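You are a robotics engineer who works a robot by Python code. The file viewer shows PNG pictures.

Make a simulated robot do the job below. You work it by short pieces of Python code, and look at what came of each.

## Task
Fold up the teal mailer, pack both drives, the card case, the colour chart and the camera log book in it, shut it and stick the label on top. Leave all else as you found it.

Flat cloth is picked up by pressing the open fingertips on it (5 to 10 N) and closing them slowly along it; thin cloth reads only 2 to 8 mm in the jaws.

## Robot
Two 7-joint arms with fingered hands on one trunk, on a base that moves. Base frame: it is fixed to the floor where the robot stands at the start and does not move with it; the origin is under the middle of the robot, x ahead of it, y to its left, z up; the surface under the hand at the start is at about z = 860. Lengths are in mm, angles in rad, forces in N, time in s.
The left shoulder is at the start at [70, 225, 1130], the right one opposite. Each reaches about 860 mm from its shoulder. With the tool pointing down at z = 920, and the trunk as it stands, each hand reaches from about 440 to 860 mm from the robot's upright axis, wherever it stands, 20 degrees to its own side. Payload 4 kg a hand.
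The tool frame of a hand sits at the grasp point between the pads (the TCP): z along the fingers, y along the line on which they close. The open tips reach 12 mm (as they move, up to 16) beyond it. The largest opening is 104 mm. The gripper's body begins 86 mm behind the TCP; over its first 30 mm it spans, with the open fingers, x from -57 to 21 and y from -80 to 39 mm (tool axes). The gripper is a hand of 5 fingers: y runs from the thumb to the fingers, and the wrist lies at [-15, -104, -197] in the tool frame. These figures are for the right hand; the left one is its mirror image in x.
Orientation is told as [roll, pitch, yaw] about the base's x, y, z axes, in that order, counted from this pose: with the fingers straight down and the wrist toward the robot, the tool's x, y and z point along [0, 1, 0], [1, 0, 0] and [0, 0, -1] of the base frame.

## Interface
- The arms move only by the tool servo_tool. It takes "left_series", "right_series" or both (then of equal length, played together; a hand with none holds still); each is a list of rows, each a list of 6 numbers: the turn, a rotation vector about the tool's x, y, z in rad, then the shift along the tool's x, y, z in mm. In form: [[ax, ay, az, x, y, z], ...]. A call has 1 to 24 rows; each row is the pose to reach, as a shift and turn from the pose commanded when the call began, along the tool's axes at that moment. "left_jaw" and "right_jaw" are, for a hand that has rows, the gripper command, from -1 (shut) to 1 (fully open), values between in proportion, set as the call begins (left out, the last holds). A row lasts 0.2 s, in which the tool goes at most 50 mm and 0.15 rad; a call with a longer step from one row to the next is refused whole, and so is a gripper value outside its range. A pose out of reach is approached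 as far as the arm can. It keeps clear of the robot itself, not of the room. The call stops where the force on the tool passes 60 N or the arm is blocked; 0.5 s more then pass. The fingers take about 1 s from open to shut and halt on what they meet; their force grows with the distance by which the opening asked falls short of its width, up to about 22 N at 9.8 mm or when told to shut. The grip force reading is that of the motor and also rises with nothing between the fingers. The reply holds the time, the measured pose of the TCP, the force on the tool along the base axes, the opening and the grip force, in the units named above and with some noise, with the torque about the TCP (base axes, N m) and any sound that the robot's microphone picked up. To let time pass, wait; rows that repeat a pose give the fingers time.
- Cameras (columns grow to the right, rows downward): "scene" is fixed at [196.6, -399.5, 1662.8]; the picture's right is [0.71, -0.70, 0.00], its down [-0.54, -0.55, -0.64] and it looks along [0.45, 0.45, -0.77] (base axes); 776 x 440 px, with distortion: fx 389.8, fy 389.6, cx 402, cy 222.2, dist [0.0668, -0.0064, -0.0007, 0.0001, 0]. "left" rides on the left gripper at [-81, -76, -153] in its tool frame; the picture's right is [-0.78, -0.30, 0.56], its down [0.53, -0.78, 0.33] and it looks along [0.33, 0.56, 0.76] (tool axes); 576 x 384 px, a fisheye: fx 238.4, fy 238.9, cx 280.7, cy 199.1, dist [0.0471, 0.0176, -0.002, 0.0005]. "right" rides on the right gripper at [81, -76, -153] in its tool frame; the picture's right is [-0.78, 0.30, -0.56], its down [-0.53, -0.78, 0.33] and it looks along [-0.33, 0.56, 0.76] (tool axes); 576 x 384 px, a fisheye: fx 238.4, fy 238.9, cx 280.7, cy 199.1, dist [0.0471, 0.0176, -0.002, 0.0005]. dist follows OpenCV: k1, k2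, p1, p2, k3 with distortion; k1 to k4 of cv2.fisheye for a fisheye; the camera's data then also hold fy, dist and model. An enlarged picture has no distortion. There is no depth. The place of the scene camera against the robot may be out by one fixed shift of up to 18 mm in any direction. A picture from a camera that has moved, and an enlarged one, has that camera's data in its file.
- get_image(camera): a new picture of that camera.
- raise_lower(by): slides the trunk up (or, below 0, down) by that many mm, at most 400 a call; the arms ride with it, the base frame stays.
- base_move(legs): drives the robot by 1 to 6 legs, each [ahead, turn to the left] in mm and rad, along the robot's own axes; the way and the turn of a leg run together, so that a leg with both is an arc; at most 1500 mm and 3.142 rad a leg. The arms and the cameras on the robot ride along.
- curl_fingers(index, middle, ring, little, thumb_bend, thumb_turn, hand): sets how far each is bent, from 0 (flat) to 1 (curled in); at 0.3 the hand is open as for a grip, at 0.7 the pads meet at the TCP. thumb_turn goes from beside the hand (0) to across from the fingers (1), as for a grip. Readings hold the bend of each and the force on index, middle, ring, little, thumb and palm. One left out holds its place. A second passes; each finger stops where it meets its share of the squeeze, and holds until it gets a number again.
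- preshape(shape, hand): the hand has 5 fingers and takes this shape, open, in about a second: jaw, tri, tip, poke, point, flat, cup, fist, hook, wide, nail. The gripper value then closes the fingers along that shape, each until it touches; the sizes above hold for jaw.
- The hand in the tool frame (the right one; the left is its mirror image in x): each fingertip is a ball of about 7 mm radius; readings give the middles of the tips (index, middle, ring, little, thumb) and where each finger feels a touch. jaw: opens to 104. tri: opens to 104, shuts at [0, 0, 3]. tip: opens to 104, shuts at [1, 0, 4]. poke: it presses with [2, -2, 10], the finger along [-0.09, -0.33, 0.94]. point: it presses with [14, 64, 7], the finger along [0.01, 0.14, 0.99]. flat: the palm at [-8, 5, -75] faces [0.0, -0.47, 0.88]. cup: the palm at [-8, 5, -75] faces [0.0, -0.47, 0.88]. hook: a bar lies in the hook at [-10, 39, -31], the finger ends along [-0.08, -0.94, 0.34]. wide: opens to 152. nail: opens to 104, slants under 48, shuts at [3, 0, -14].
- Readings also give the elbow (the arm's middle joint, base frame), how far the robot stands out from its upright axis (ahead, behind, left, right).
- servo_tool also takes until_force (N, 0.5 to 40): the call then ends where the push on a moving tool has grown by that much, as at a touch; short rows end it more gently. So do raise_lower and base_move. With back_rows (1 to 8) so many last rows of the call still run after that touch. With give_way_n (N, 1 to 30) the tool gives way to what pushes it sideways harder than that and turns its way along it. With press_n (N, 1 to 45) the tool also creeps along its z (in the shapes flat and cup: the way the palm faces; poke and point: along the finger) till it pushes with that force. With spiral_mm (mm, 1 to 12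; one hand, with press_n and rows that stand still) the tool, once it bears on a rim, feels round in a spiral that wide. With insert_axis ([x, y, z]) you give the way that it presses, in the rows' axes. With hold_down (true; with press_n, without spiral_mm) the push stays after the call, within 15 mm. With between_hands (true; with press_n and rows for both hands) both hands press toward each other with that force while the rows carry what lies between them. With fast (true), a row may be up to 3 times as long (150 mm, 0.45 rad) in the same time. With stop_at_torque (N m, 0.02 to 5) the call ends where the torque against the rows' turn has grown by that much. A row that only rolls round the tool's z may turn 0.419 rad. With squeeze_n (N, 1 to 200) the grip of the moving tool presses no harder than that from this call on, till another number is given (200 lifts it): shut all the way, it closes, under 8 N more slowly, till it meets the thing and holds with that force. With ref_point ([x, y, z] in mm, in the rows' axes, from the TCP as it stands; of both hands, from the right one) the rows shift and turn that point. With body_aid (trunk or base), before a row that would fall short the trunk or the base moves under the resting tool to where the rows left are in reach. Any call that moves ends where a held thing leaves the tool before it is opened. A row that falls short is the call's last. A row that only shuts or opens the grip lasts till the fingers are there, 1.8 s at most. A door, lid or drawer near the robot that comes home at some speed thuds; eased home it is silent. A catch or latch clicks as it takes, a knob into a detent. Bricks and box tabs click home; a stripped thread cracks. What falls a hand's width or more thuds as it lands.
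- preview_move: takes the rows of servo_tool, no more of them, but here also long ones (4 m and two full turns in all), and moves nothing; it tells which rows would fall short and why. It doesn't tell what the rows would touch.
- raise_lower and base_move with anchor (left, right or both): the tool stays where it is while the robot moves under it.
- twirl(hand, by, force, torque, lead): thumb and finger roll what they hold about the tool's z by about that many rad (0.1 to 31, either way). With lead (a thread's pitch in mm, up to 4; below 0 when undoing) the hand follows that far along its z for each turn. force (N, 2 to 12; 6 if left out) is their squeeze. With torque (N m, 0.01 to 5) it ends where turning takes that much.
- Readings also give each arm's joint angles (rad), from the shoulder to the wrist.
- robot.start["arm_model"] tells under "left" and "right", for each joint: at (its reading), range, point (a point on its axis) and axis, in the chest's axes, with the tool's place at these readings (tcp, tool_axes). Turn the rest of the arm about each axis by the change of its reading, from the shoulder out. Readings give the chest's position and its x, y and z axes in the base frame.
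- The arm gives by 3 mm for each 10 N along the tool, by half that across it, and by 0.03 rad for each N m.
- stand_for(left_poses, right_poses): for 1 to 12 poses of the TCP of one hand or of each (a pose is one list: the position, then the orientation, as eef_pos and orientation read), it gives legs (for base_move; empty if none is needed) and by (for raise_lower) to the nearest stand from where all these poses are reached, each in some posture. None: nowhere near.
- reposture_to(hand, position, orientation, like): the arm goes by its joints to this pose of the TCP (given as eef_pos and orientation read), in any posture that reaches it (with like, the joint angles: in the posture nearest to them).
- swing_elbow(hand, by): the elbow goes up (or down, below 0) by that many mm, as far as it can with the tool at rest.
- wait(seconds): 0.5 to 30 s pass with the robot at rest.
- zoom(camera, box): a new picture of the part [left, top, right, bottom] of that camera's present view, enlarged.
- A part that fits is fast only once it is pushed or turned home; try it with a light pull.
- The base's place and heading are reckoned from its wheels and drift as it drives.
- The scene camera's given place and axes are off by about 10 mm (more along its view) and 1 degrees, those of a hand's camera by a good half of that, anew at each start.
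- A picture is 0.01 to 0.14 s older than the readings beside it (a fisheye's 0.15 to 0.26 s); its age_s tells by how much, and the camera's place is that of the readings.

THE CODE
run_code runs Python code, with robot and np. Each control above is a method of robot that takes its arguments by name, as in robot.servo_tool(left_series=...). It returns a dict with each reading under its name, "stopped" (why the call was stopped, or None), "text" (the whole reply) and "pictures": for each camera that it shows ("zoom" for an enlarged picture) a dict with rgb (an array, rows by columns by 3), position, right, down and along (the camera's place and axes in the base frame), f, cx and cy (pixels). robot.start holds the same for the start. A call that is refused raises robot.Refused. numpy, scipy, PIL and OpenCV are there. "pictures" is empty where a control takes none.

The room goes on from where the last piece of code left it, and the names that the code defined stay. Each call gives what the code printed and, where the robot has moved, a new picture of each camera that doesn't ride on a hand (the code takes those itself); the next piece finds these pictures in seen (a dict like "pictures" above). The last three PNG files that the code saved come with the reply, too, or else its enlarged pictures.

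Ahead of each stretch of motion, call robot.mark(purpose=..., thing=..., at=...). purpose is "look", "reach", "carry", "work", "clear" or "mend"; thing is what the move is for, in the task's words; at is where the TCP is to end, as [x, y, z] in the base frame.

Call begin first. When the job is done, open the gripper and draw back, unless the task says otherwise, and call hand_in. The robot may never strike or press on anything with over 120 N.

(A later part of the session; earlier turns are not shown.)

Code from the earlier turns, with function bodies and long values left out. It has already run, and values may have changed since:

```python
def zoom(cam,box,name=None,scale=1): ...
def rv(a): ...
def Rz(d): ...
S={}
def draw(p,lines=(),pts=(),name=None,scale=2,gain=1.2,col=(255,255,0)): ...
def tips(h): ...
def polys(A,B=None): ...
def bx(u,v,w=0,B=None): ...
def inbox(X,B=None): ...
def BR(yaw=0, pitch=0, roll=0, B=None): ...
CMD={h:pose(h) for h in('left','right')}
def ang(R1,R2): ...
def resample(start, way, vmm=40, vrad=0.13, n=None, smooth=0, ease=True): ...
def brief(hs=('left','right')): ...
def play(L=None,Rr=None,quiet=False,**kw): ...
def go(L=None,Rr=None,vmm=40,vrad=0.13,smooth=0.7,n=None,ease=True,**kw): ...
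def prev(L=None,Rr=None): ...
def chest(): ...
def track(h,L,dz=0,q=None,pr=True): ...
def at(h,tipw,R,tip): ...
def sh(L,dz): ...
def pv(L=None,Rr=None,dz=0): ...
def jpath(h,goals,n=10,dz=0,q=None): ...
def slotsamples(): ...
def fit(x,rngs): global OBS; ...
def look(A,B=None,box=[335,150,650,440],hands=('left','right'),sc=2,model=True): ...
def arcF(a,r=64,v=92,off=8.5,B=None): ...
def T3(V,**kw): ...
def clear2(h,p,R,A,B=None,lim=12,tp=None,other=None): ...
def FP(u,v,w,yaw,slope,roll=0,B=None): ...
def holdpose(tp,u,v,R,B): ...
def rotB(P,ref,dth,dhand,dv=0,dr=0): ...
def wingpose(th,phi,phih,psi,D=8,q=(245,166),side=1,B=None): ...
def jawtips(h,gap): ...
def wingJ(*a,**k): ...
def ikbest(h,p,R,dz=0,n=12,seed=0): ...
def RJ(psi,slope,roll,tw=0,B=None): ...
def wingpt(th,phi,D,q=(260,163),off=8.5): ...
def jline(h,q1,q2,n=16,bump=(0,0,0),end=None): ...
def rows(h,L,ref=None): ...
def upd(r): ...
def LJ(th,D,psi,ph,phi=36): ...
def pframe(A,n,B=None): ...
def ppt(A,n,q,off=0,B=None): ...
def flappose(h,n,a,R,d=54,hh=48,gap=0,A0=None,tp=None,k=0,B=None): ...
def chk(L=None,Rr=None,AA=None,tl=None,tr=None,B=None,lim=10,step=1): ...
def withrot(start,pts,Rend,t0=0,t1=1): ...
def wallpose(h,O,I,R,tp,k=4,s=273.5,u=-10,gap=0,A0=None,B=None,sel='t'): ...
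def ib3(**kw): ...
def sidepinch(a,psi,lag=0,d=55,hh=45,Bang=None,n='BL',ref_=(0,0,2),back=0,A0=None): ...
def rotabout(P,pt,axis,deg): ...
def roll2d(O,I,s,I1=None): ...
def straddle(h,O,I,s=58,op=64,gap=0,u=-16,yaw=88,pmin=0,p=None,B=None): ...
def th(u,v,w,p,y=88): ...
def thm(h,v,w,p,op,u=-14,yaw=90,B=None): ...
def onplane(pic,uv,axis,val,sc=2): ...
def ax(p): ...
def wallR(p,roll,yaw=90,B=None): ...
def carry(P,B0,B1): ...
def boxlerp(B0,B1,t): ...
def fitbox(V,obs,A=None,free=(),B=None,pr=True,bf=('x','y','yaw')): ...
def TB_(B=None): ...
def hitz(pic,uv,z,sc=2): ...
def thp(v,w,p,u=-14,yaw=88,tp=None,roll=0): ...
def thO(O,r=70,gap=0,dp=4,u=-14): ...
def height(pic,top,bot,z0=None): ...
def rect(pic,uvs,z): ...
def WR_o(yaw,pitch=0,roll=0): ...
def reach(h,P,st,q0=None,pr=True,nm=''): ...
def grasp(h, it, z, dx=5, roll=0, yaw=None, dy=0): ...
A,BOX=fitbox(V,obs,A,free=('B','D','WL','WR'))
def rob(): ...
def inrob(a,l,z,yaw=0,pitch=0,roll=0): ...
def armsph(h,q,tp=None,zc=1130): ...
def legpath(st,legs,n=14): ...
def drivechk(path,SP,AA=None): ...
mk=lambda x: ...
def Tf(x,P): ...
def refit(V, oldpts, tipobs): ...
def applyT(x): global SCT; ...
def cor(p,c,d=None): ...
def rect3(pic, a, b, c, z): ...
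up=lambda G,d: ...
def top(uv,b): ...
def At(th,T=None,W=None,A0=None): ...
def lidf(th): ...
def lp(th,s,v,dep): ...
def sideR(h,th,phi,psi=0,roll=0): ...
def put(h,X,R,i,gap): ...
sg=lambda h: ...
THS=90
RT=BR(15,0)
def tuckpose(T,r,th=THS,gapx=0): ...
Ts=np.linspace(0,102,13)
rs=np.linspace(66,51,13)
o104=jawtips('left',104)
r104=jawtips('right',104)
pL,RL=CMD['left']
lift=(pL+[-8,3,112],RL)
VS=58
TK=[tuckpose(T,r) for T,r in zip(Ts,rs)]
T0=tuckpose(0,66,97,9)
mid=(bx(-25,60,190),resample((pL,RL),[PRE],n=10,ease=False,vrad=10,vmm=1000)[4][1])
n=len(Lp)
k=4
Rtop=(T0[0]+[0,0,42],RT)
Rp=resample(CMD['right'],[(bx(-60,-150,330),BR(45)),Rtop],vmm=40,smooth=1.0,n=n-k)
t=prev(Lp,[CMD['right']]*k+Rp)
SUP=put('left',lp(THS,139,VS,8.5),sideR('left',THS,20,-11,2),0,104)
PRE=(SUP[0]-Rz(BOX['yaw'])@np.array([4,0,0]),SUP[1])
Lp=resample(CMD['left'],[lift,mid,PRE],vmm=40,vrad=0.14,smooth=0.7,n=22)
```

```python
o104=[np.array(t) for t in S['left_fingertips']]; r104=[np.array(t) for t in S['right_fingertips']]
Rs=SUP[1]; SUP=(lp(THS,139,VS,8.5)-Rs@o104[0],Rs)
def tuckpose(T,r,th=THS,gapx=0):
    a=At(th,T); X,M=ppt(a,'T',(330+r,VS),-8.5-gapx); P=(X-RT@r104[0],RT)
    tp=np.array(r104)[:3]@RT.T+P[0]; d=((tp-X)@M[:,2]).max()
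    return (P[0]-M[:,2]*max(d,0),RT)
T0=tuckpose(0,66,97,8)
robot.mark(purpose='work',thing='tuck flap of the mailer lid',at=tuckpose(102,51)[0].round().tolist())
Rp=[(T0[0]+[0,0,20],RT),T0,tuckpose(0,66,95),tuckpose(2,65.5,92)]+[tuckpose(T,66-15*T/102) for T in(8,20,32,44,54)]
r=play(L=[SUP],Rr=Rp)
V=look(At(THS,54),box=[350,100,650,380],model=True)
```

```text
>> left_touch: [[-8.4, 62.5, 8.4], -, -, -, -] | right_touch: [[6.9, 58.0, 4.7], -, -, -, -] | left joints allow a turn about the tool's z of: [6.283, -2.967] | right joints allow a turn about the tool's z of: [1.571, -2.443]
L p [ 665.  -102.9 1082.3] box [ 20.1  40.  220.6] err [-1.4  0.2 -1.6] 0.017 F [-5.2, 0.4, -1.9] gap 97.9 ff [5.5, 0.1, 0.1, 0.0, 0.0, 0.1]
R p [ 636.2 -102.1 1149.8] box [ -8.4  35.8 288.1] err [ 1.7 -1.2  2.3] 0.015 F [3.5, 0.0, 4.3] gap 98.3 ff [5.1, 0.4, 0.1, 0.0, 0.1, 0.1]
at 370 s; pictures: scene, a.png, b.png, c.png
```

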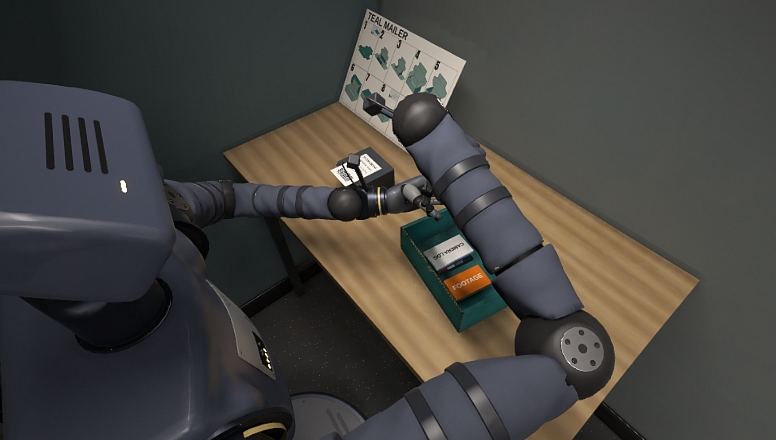

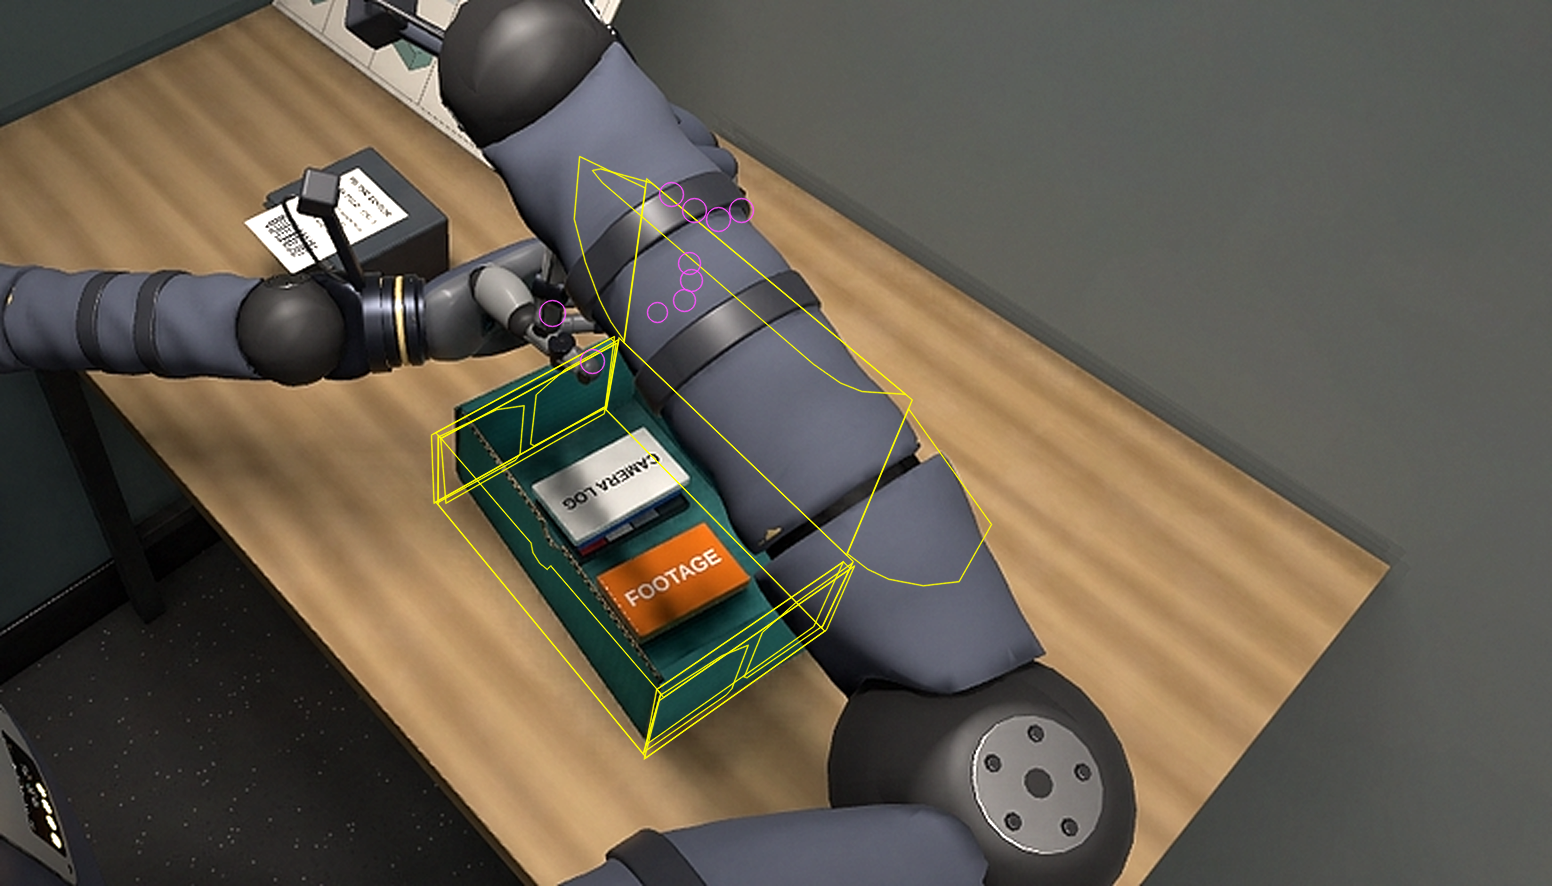

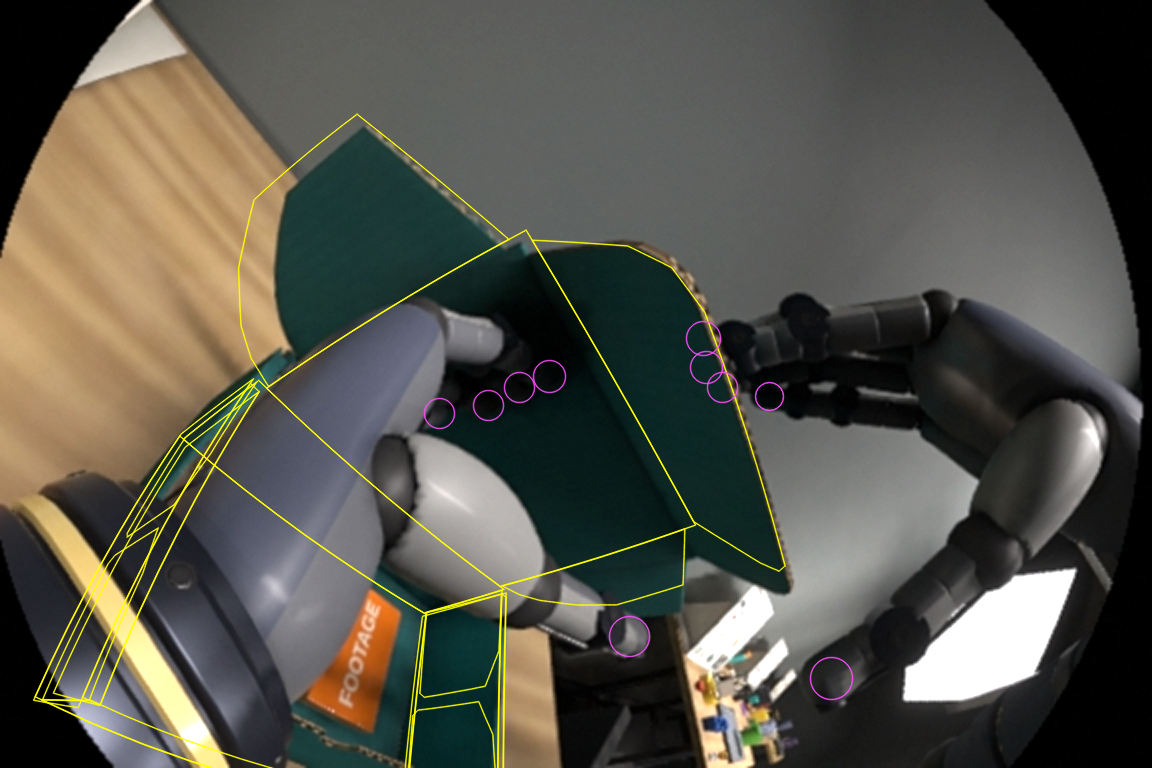

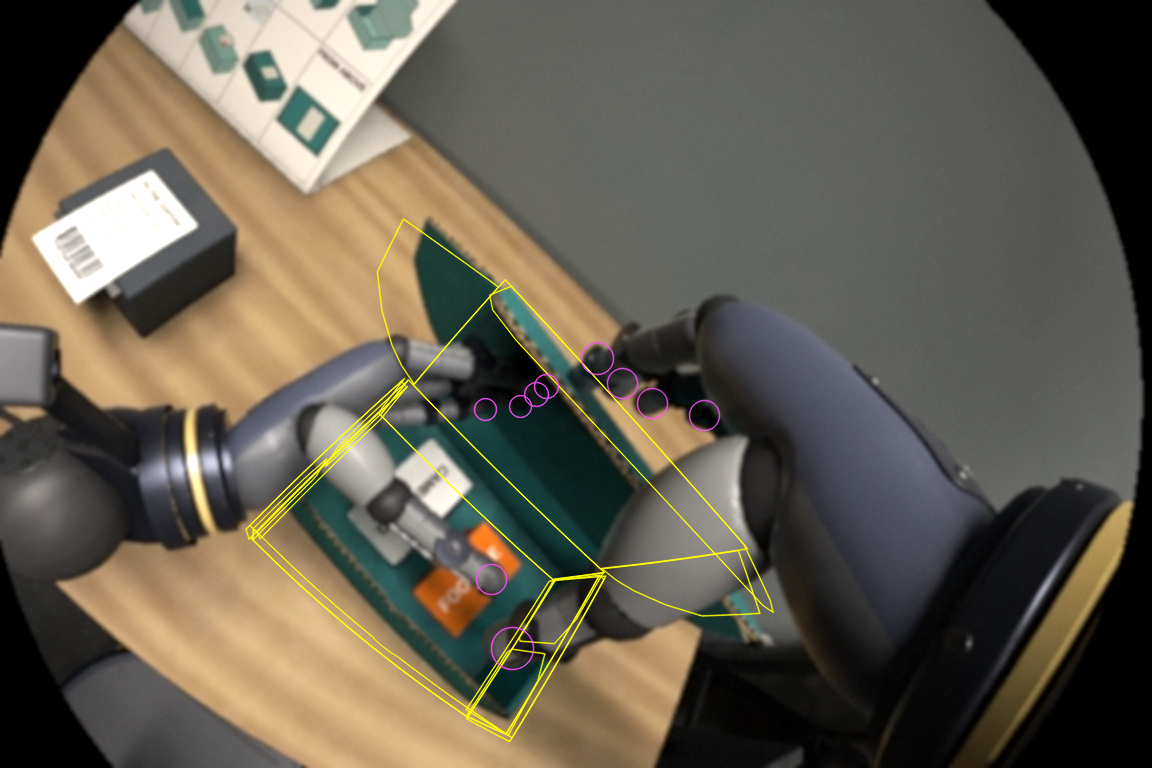

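```python
obs=[('scene',(456,408),'OL',(-84.7,211)),('scene',(660,682),'F',(-168,-123)),('scene',(651,741),'base',(-84.7,-127)),('scene',(456,472),'base',(-84.7,127)),
('left',(364,127),'WL',(298,191)),('left',(286,192),'WL',(238,191)),('left',(522,244),'D',(330,117)),('left',(681,611),'WR',(298,-191)),('left',(690,556),'D',(330,-117)),('left',(793,580),'T',(408,-98)),
('right',(429,218),'WL',(298,191)),('right',(750,644),'WR',(298,-191)),('right',(415,258),'WL',(238,191))]
A1,B1=fitbox(V,obs,At(THS,54),free=('D','T','WL','WR'))
for c,nm in(('scene','a.png'),('left','b.png'),('right','c.png')): draw(V[c],list(polys(A1,B1).values()),list(tips('left'))+list(tips('right')),nm,2,gain=1.7)
for h,pn in(('left','D'),('right','T')):
    X0,M=ppt(A1,pn,(168 if pn=='D' else 330,0),0,B1); print(h,((tips(h)-X0)@M).round(1))
```

```text
{'x': 657.7, 'y': -140.7, 'yaw': -14.4, 'z': 861.7, 'roll': 0.0} {'F': 91.5, 'B': 87.5, 'D': 13.8, 'WL': -8.9, 'BL': 90.0, 'BR': 90.0, 'FR': 90.0, 'OR': 90.0, 'IR': 180.0, 'WR': 6.4, 'FL': 90.0, 'OL': 90.0, 'IL': 180.0, 'T': 34.8} [2.4 5.3 2.  4.6 6.  2.8 0.7 2.8 6.  3.8 2.4 3.1 3.8]
left [[140.9  57.4   8.2]
 [124.1  56.6   7.6]
 [107.9  56.2  13.6]
 [ 93.3  68.8  27.2]
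 [169.3  13.  109.5]]
right [[ 53.1  58.5 -15.3]
 [ 48.   42.1 -16.7]
 [ 47.1  25.7 -22.3]
 [ 60.    9.6 -36.4]
 [134.4  12.2  64.5]]
at 370 s; pictures: a.png, b.png, c.png
```

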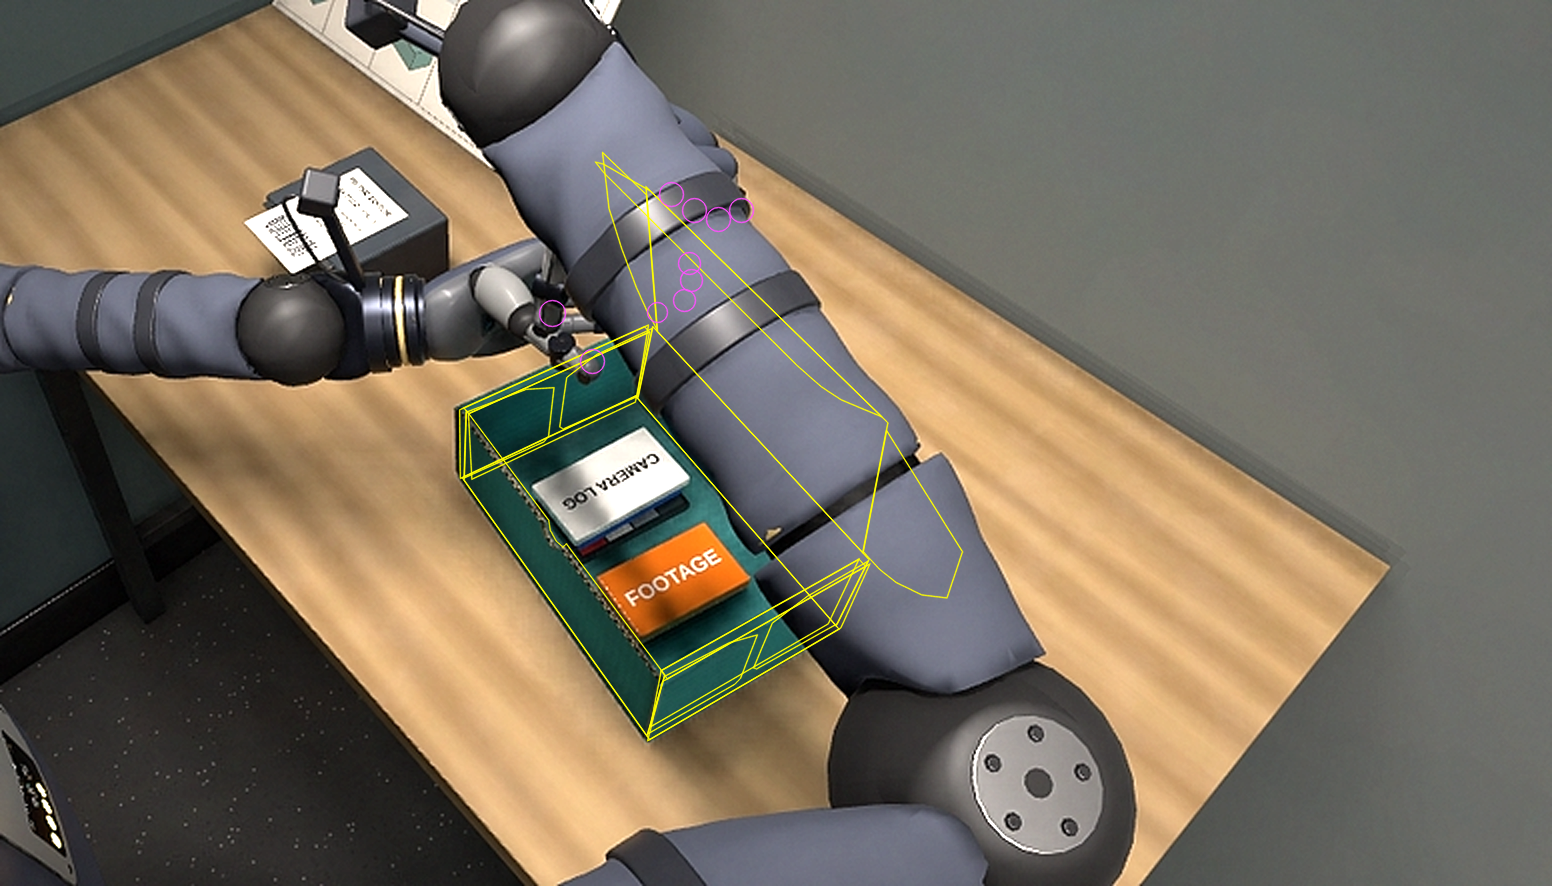

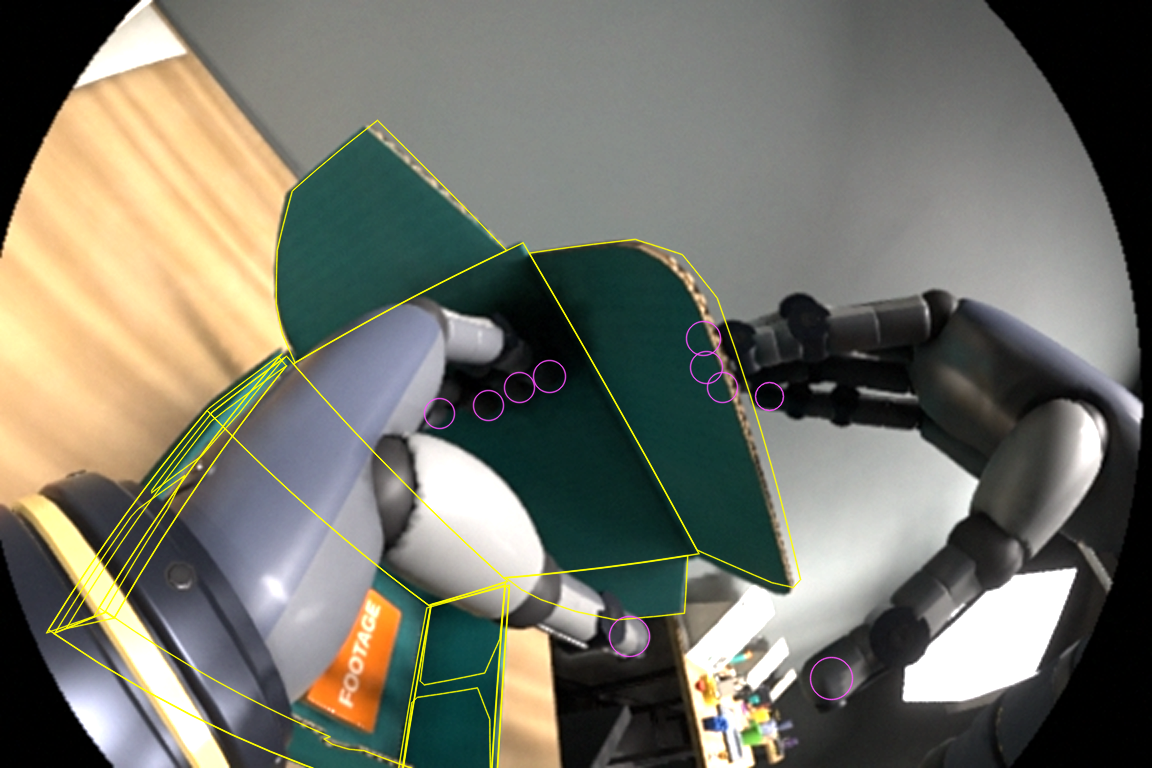

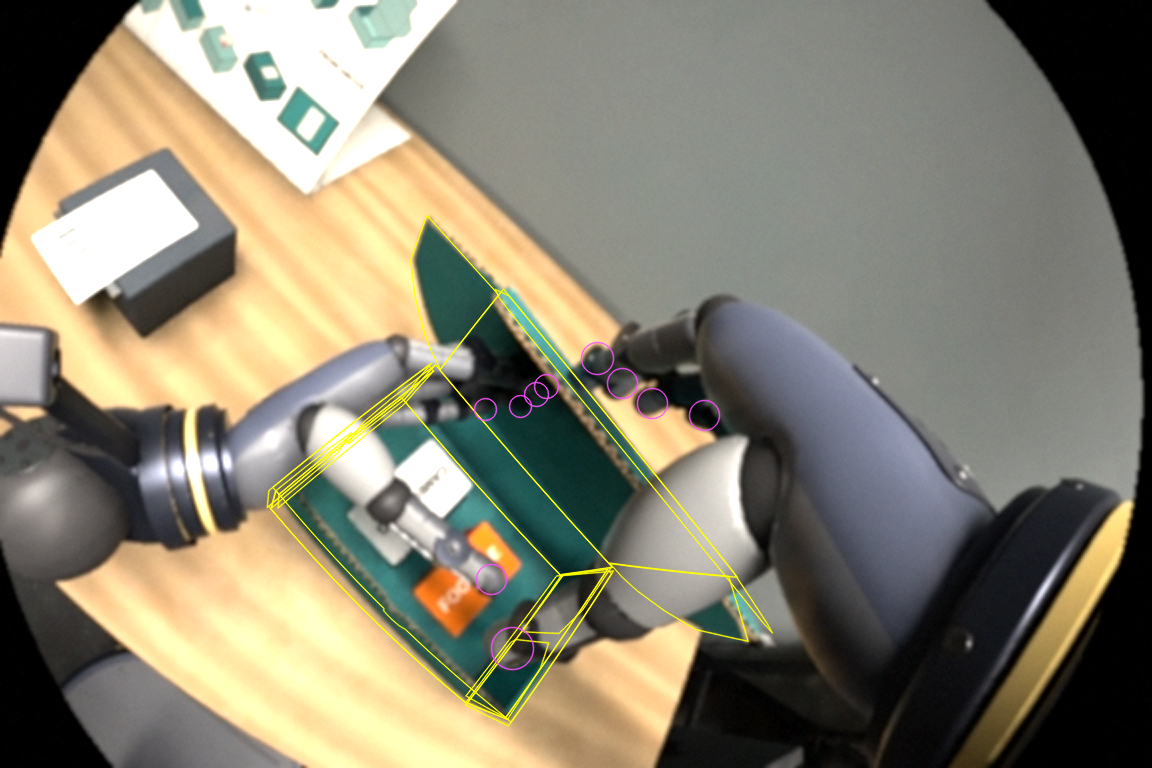

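```python
print(np.array(S['right_fingertips']).round(1),np.array(S['left_fingertips']).round(1))
Z1=cor(zoom('left',[235,95,425,315]),'left'); Z2=cor(zoom('right',[195,95,405,340]),'right')
PL=list(polys(A1,B1).values()); TP=list(tips('left'))+list(tips('right'))
draw(Z1,PL,TP,'a.png',2,gain=2.2); draw(Z2,PL,TP,'b.png',2,gain=2.0); print(Z1['rgb'].shape,Z2['rgb'].shape)
```

```text
[[  6.1  62.2   1.8]
 [-10.9  61.2   4.2]
 [-27.9  60.    0.6]
 [-43.1  55.4 -18.6]
 [  0.3 -60.6   1.2]] [[ -4.8  54.8   4. ]
 [ 11.2  59.8   3.5]
 [ 28.1  59.1  -0.1]
 [ 42.5  56.4 -18.6]
 [ -0.4 -59.3   2.4]]
(576, 576, 3) (576, 576, 3)
at 373 s; pictures: a.png, b.png
```

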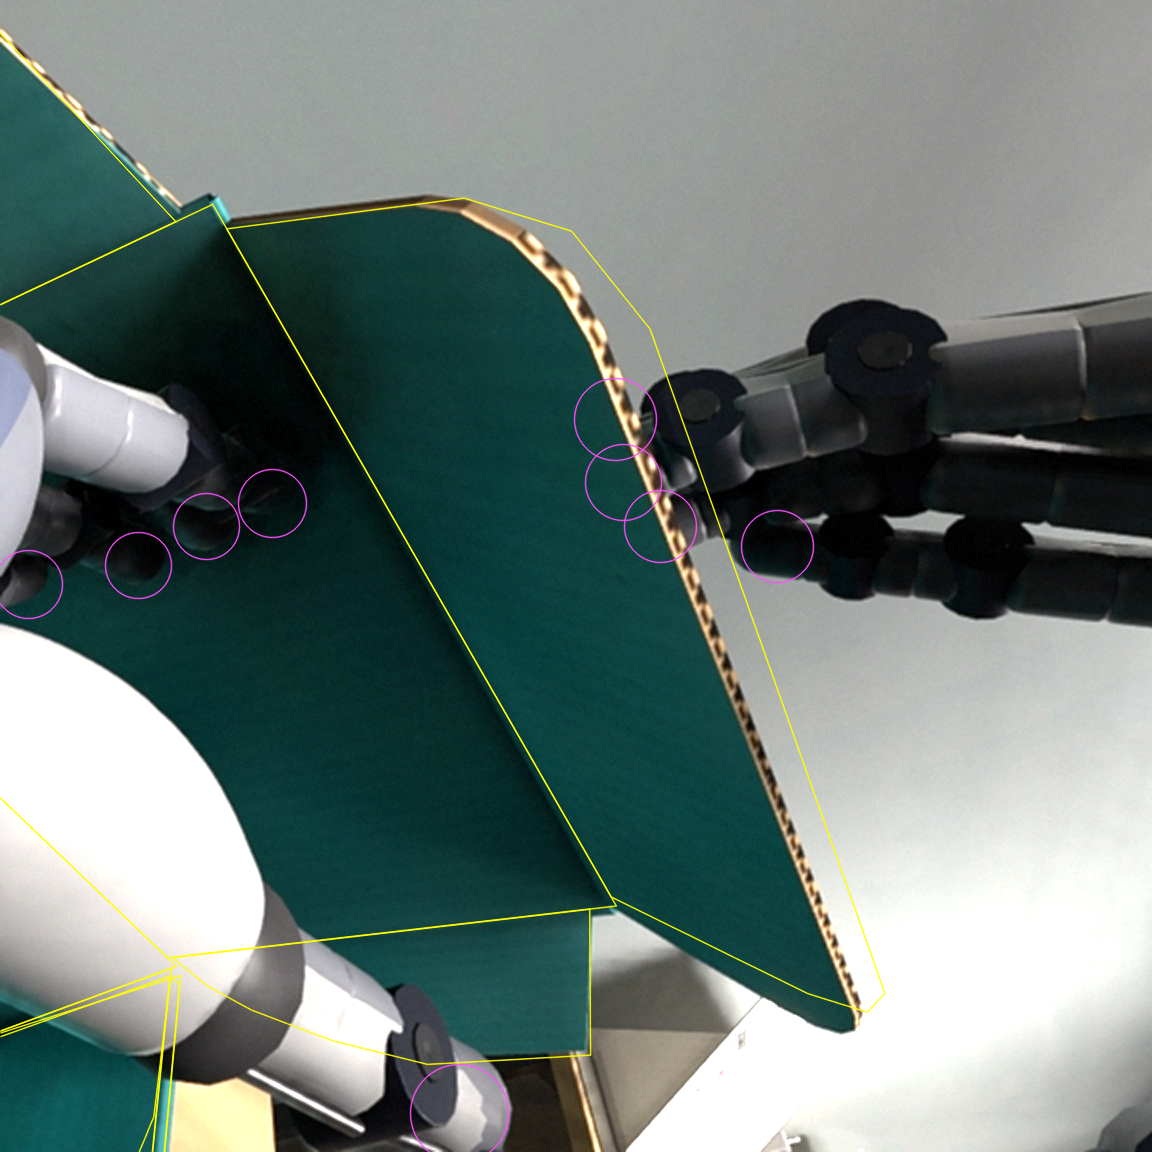

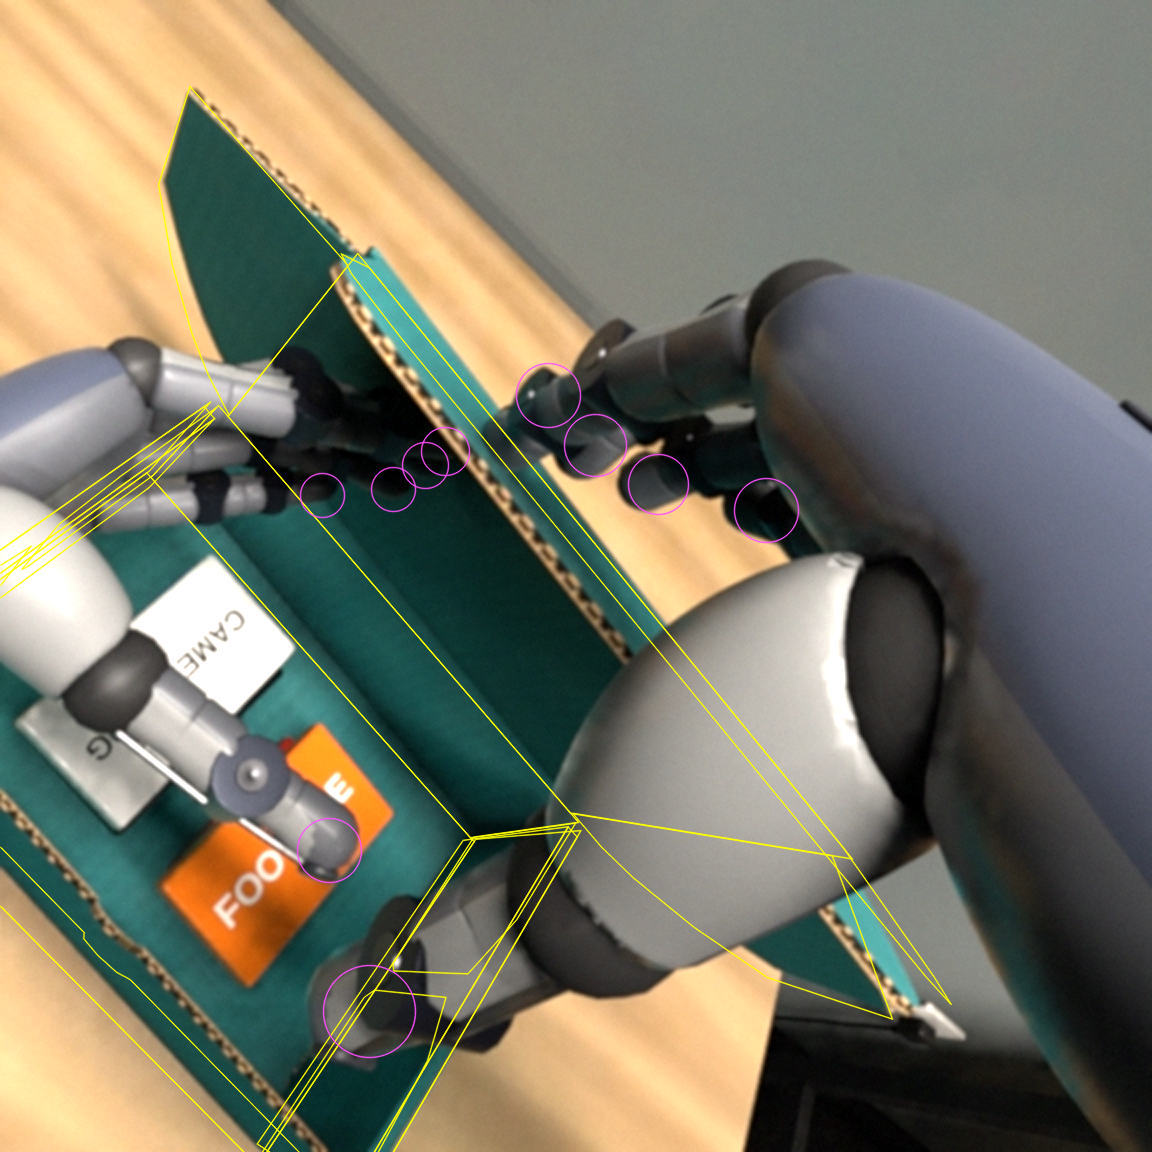

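```python
BOX.update(B1); A=dict(A1); A['WL']=-5; A['WR']=4; TH=180-A['B']-A['D']; print(TH)
eu=Rz(BOX['yaw'])[:,0]; ev=Rz(BOX['yaw'])[:,1]
pR,_=CMD['right']; tipc=pR+RT@r104[0]      # commanded index tip
C0,M=ppt(A,'D',(330,58)); d=tipc-C0; a0=np.degrees(np.arctan2(d@M[:,2],d@M[:,0])); r0=np.hypot(d@M[:,2],d@M[:,0]); print(a0,r0,d@M[:,1])
def tuckp(a,r): return (C0+M[:,0]*r*np.cos(np.radians(a))+M[:,2]*r*np.sin(np.radians(a))+M[:,1]*(d@M[:,1])-RT@r104[0],RT)
angs=np.linspace(a0,88,8)[1:]; Rp=[tuckp(a,r) for a,r in zip(angs,np.linspace(r0,52,8)[1:])]
pS,RS=CMD['left']; ti=pS+RS@o104[0]
def supp(f):
    Rr_=rv(-ev*np.radians(11*f))@RS; return (ti-M[:,0]*6*f-Rr_@o104[0],Rr_)
Lp=[supp(f) for f in(0.1,0.25,0.45,0.65,0.85,1,1)]
AA=[At(TH,a+13) for a in angs]
chk(L=Lp,Rr=Rp,AA=AA,tl=o104,tr=r104,lim=12)
print(prev(Lp,Rp)[:40]); print(inbox(Lp[-1][0]),inbox(Lp[-1][0]+Lp[-1][1]@[15,-104,-197]))
```

```text
78.70674400129623
26.578802033668 55.066499405750996 0.27619221865694393
0 [('L', [-1.0, 39.0, 221.0], {'D': ('iT', -3), 'T': ('iT', 10)}), ('R', [-38.0, 33.0, 280.0], {'T': ('iT', 4)})]
1 [('L', [-1.0, 39.0, 218.0], {'D': ('iT', -3), 'T': ('iT', 11)}), ('R', [-43.0, 33.0, 273.0], {'T': ('iT', 4)})]
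2 [('L', [-0.0, 39.0, 215.0], {'D': ('mT', -4), 'T': ('iT', 12)}), ('R', [-47.0, 33.0, 266.0], {'T': ('iT', 4)})]
3 [('L', [0.0, 39.0, 212.0], {'D': ('mT', -4)}), ('R', [-50.0, 33.0, 258.0], {'T': ('mT', 4)})]
4 [('L', [1.0, 39.0, 209.0], {'D': ('mT', -5)}), ('R', [-51.0, 33.0, 250.0], {'T': ('mT', 3)})]
5 [('L', [1.0, 39.0, 206.0], {'D': ('mT', -5), 'hand': ('iT', 'mT', 40)}), ('R', [-51.0, 33.0, 242.0], {'T': ('mT', 2)})]
6 [('L', [1.0, 39.0, 206.0], {'D': ('mT', -5), 'T': ('i1', 8), 'hand': ('i6', 'iT', 36)}), ('R', [-50.0, 33.0, 234.0], {'T': ('mT', 1)})]
every row is in reach
left fingertips at
[  1.3   38.61 206.14] [-164.3   169.6   133.55]
at 375 s; pictures: scene
```

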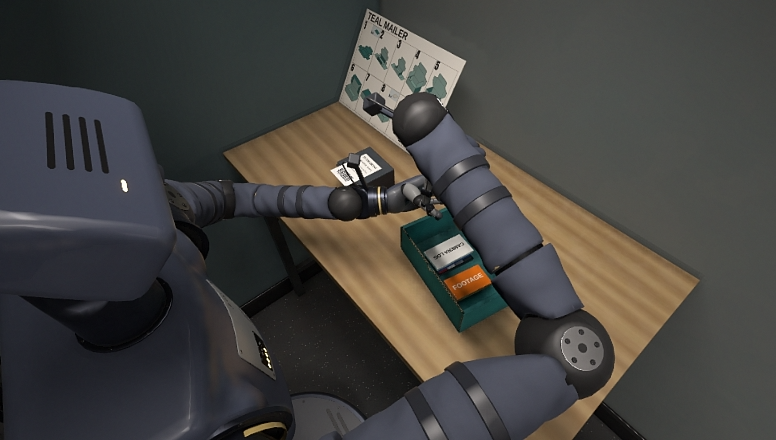

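```python
Lp=[supp(f*0.85) for f in(0.1,0.25,0.45,0.65,0.85,1,1)]
r=play(L=Lp,Rr=Rp); print(S['left_elbow'],S['left_joint angles'])
V=look(At(TH,98),box=[350,100,650,380],model=True)
for c,nm in(('left','b.png'),('right','c.png')): draw(V[c],list(polys(At(TH,98)).values()),list(tips('left'))+list(tips('right')),nm,2,gain=1.8)
```

```text
>> left_touch: [-, [5.1, 64.7, 5.0], -, -, -] | right_touch: [-, [-16.5, 64.7, 11.4], -, -, -] | left joints allow a turn about the tool's z of: [6.283, -1.047] | right joints allow a turn about the tool's z of: [1.745, -2.618]
L p [ 668.3 -103.  1067.8] box [  0.9  39.1 206.1] err [ 0.2  0.5 -2.4] 0.01 F [-2.9, 0.3, -0.2] gap 97.3 ff [0.1, 1.7, 0.0, 0.0, 0.1, 0.1]
R p [ 619.2  -97.1 1098.1] box [-48.1  32.7 236.4] err [ 1.7 -0.5  2.5] 0.013 F [-0.3, 1.5, 5.5] gap 97.0 ff [0.0, 5.1, 0.1, 0.1, 0.1, 0.0]
[328.3, 278.7, 931.6] [0.213, 0.562, -0.494, 1.99, -0.225, -0.096, 2.505]
at 383 s; pictures: scene, a.png, b.png, c.png
```

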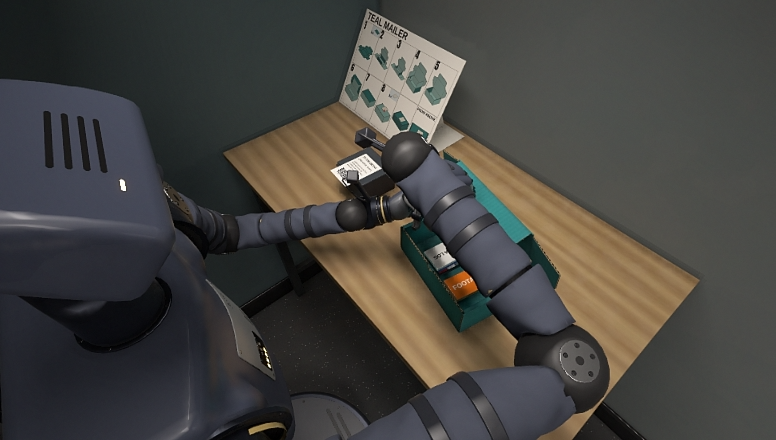

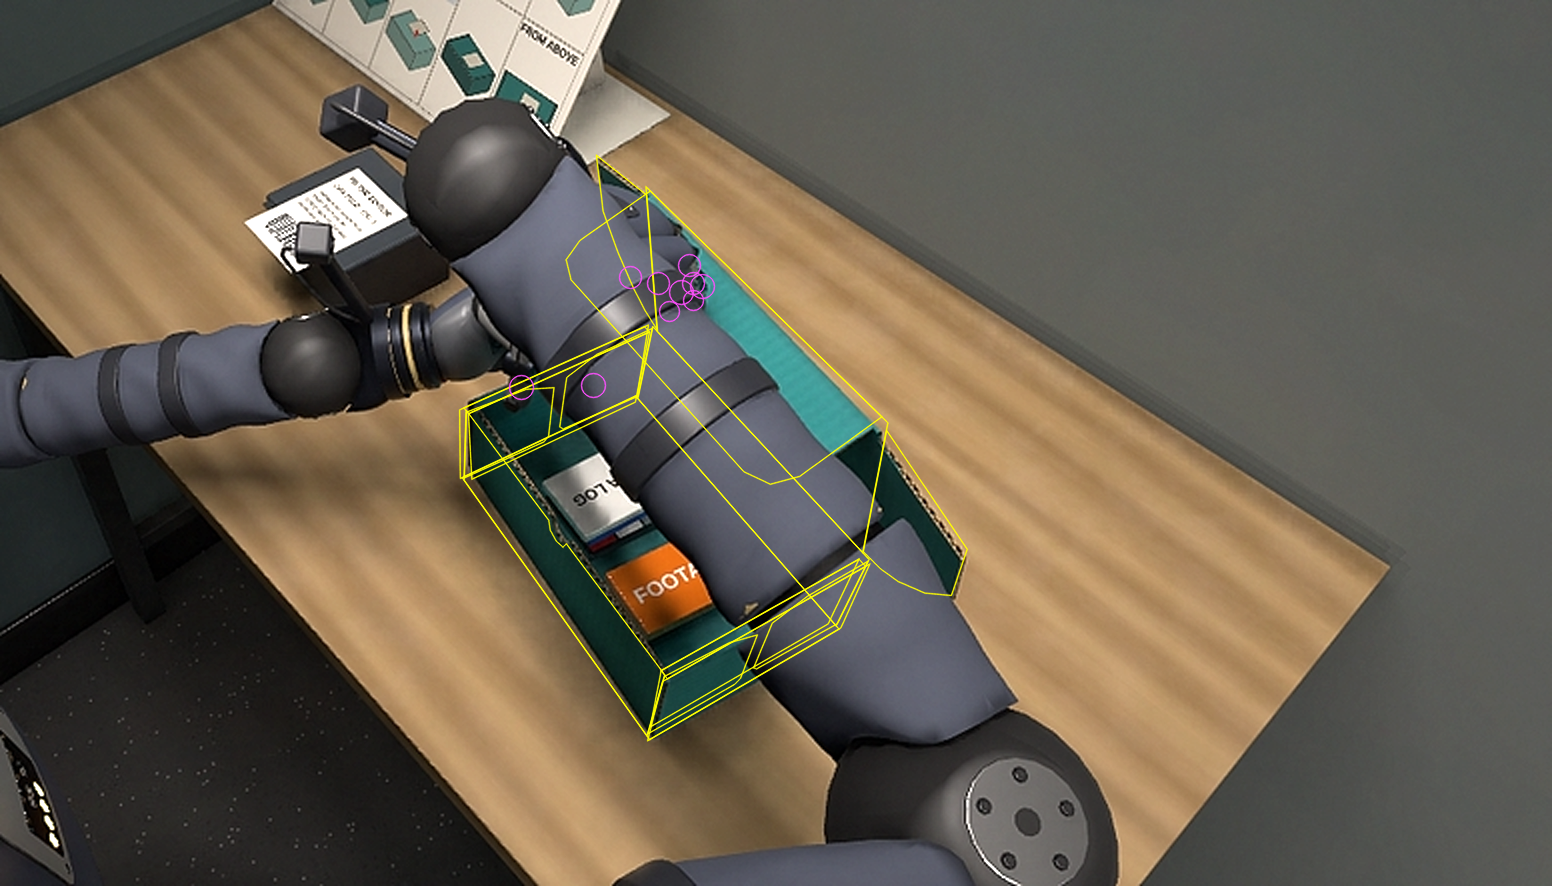

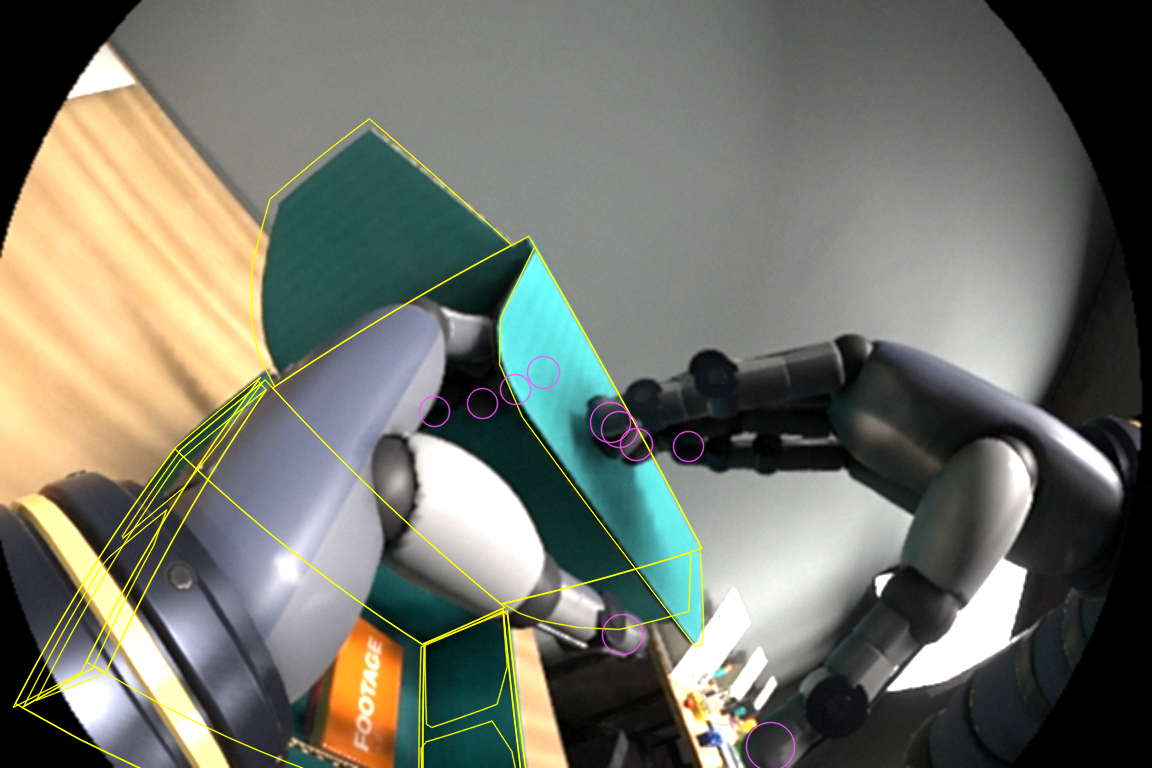

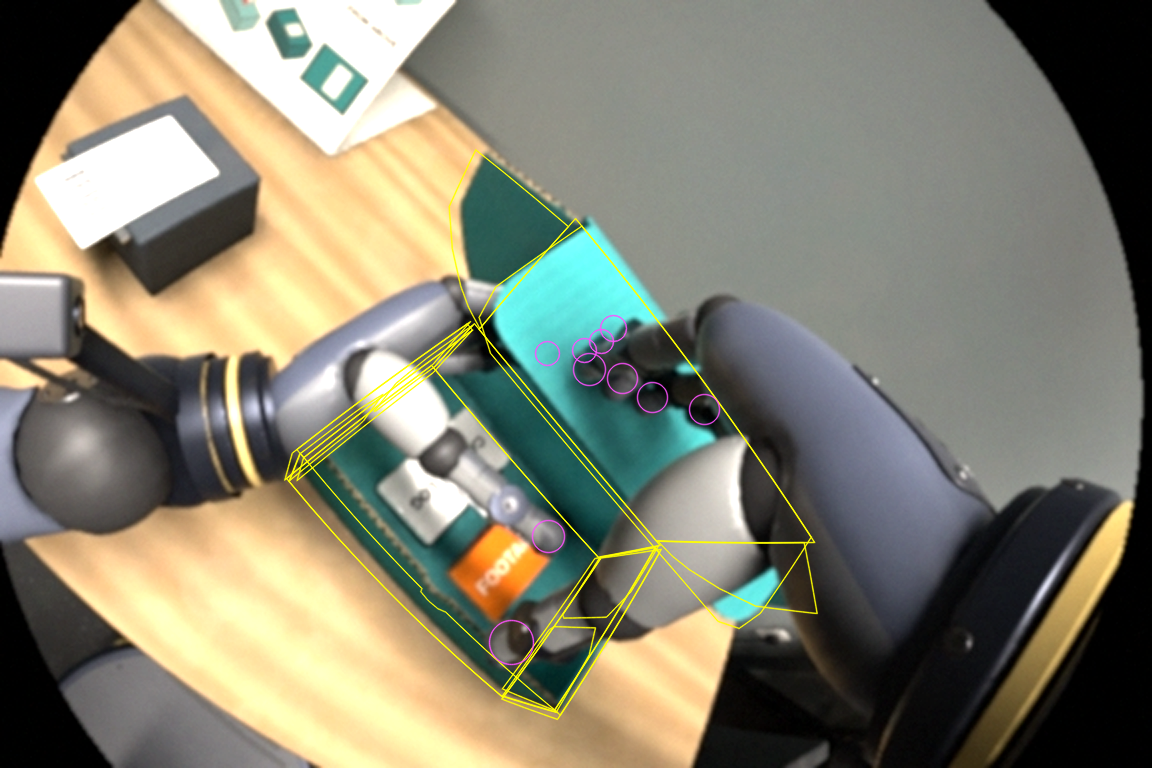

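```python
A['T']=70; TH0=85; GAP=44; JW=GAP/52-1
tl44=jawtips('left',GAP); tr44=jawtips('right',GAP); T44={'left':tl44,'right':tr44}
def wing(h,th,s,dv,dep,phi,psi,i=4,roll=0):
    # tip i at s along the lid, dv outward of the wing crease, dep in front of the lid plane
    R=sideR(h,th,phi,psi,roll); return (lp(th,s,sg(h)*(117+dv),dep)-R@np.array(T44[h][i]),R)
W0={h:wing(h,TH0,104,74+24,-16,42,12) for h in('left','right')}
pL,RL=CMD['left']
wayL=[(pL-eu*22+ev*15,RL),(bx(-25,190,200),sideR('left',TH0,32,0)),(W0['left'][0]+ev*8-eu*35,W0['left'][1]),W0['left']]
wayR=[tuckp(70,54),tuckp(50,62),(bx(-45,-40,312),BR(22,-8)),(bx(20,-200,285),resample((pL,RT),[W0['right']],n=10,ease=False,vrad=10,vmm=1000)[5][1]),W0['right']]
Rp=resample(CMD['right'],wayR,vmm=36,vrad=0.13,smooth=0.6); n=len(Rp); k=3
Lp=[CMD['left']]*2+resample(CMD['left'],wayL,vmm=36,smooth=0.8,n=n-2); print(n,len(Lp))
print([inbox(x[0]).round().tolist() for x in Rp])
AA=[At(79,90),At(79,75),At(80,70)]+[At(TH0,70)]
chk(L=Lp[:k],Rr=Rp[:k],AA=AA,tl=o104,tr=r104,lim=12)
for th in(79,88): chk(L=Lp[k:],Rr=Rp[k:],AA=At(th,70),tl=o104,tr=r104,lim=10); print('-'); chk(L=Lp[k:],Rr=Rp[k:],AA=At(th,70),tl=tl44,tr=tr44,lim=10); print('=')
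print(prev(Lp,Rp)[:40]); q=track('left',Lp[::5]+[Lp[-1]]); q=track('right',Rp[::5]+[Rp[-1]])
```

```text
17 17
[[-51.0, 31.0, 251.0], [-51.0, 17.0, 278.0], [-48.0, -12.0, 296.0], [-43.0, -40.0, 308.0], [-35.0, -64.0, 308.0], [-27.0, -85.0, 304.0], [-18.0, -107.0, 301.0], [-9.0, -129.0, 297.0], [-0.0, -150.0, 293.0], [9.0, -172.0, 290.0], [18.0, -192.0, 284.0], [33.0, -204.0, 272.0], [50.0, -212.0, 256.0], [68.0, -219.0, 238.0], [85.0, -226.0, 221.0], [103.0, -233.0, 203.0], [112.0, -237.0, 195.0]]
0 [('L', [1.0, 39.0, 209.0], {'D': ('mT', -4)}), ('R', [-51.0, 31.0, 251.0], {'T': ('mT', 9)})]
1 [('L', [1.0, 39.0, 209.0], {'D': ('mT', -4)})]
2 [('L', [-5.0, 47.0, 208.0], {'D': ('mT', 4)})]
11 [('R', [85.0, -226.0, 221.0], {'WR': ('tT', 10)})]
12 [('L', [101.0, 237.0, 195.0], {'WL': ('tT', 7)}), ('R', [103.0, -233.0, 203.0], {'WR': ('tT', -2)})]
13 [('L', [112.0, 237.0, 195.0], {'WL': ('tT', 0)}), ('R', [112.0, -237.0, 195.0], {'WR': ('tT', 3)})]
-
=
13 [('R', [112.0, -237.0, 195.0], {'WR': ('tT', 3)})]
-
=
every row is in reach
left fingertips at
  q [ 0.16  0.46 -0.39  1.99  0.67 -0.13  1.54] e 0 0.00 margin 0.52 elbow [137. 364. 911.] wrist [ 395.  217. 1002.]
  q [ 0.02  0.58 -0.21  2.09  0.95 -0.18  1.31] e 0 0.00 margin 0.42 elbow [ 95. 403. 926.] wrist [ 366.  280. 1013.]
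  q [-0.    0.69 -0.02  2.02  1.04 -0.27  1.2 ] e 0 0.00 margin 0.49 elbow [ 89. 434. 948.] wrist [ 377.  355. 1032.]
  q [ 0.3   0.55 -0.09  1.72  0.88 -0.34  1.09] e 0 0.00 margin 0.79 elbow [173. 397. 940.] wrist [ 465.  359. 1039.]
  q [ 0.34  0.54 -0.1   1.68  0.88 -0.34  1.07] e 0 0.00 margin 0.83 elbow [182. 392. 941.] wrist [ 475.  357. 1039.]
  q [ 1.81  0.23 -1.5   1.79  1.2  -1.47  1.31] e 0 0.00 margin 0.54 elbow [ 386. -281. 1281.] wrist [ 404.   28. 1309.]
  q [ 1.69  0.7  -1.28  2.12  1.04 -1.37  1.34] e 0 0.00 margin 0.39 elbow [ 332. -423. 1239.] wrist [ 381. -127. 1324.]
  q [ 0.98  1.07 -0.79  2.26  0.67 -0.99  1.65] e 0 0.00 margin 0.25 elbow [ 220. -507. 1119.] wrist [ 375. -261. 1229.]
  q [ 0.23  0.38 -0.13  1.97  0.18 -0.55  1.55] e 0 0.00 margin 0.54 elbow [ 160. -346.  909.] wrist [ 424. -274. 1056.]
  q [ 0.22  0.25 -0.05  1.92  0.24 -0.5   1.4 ] e 0 0.00 margin 0.59 elbow [ 158. -306.  895.] wrist [ 431. -271. 1039.]
at 386 s; pictures: scene
```

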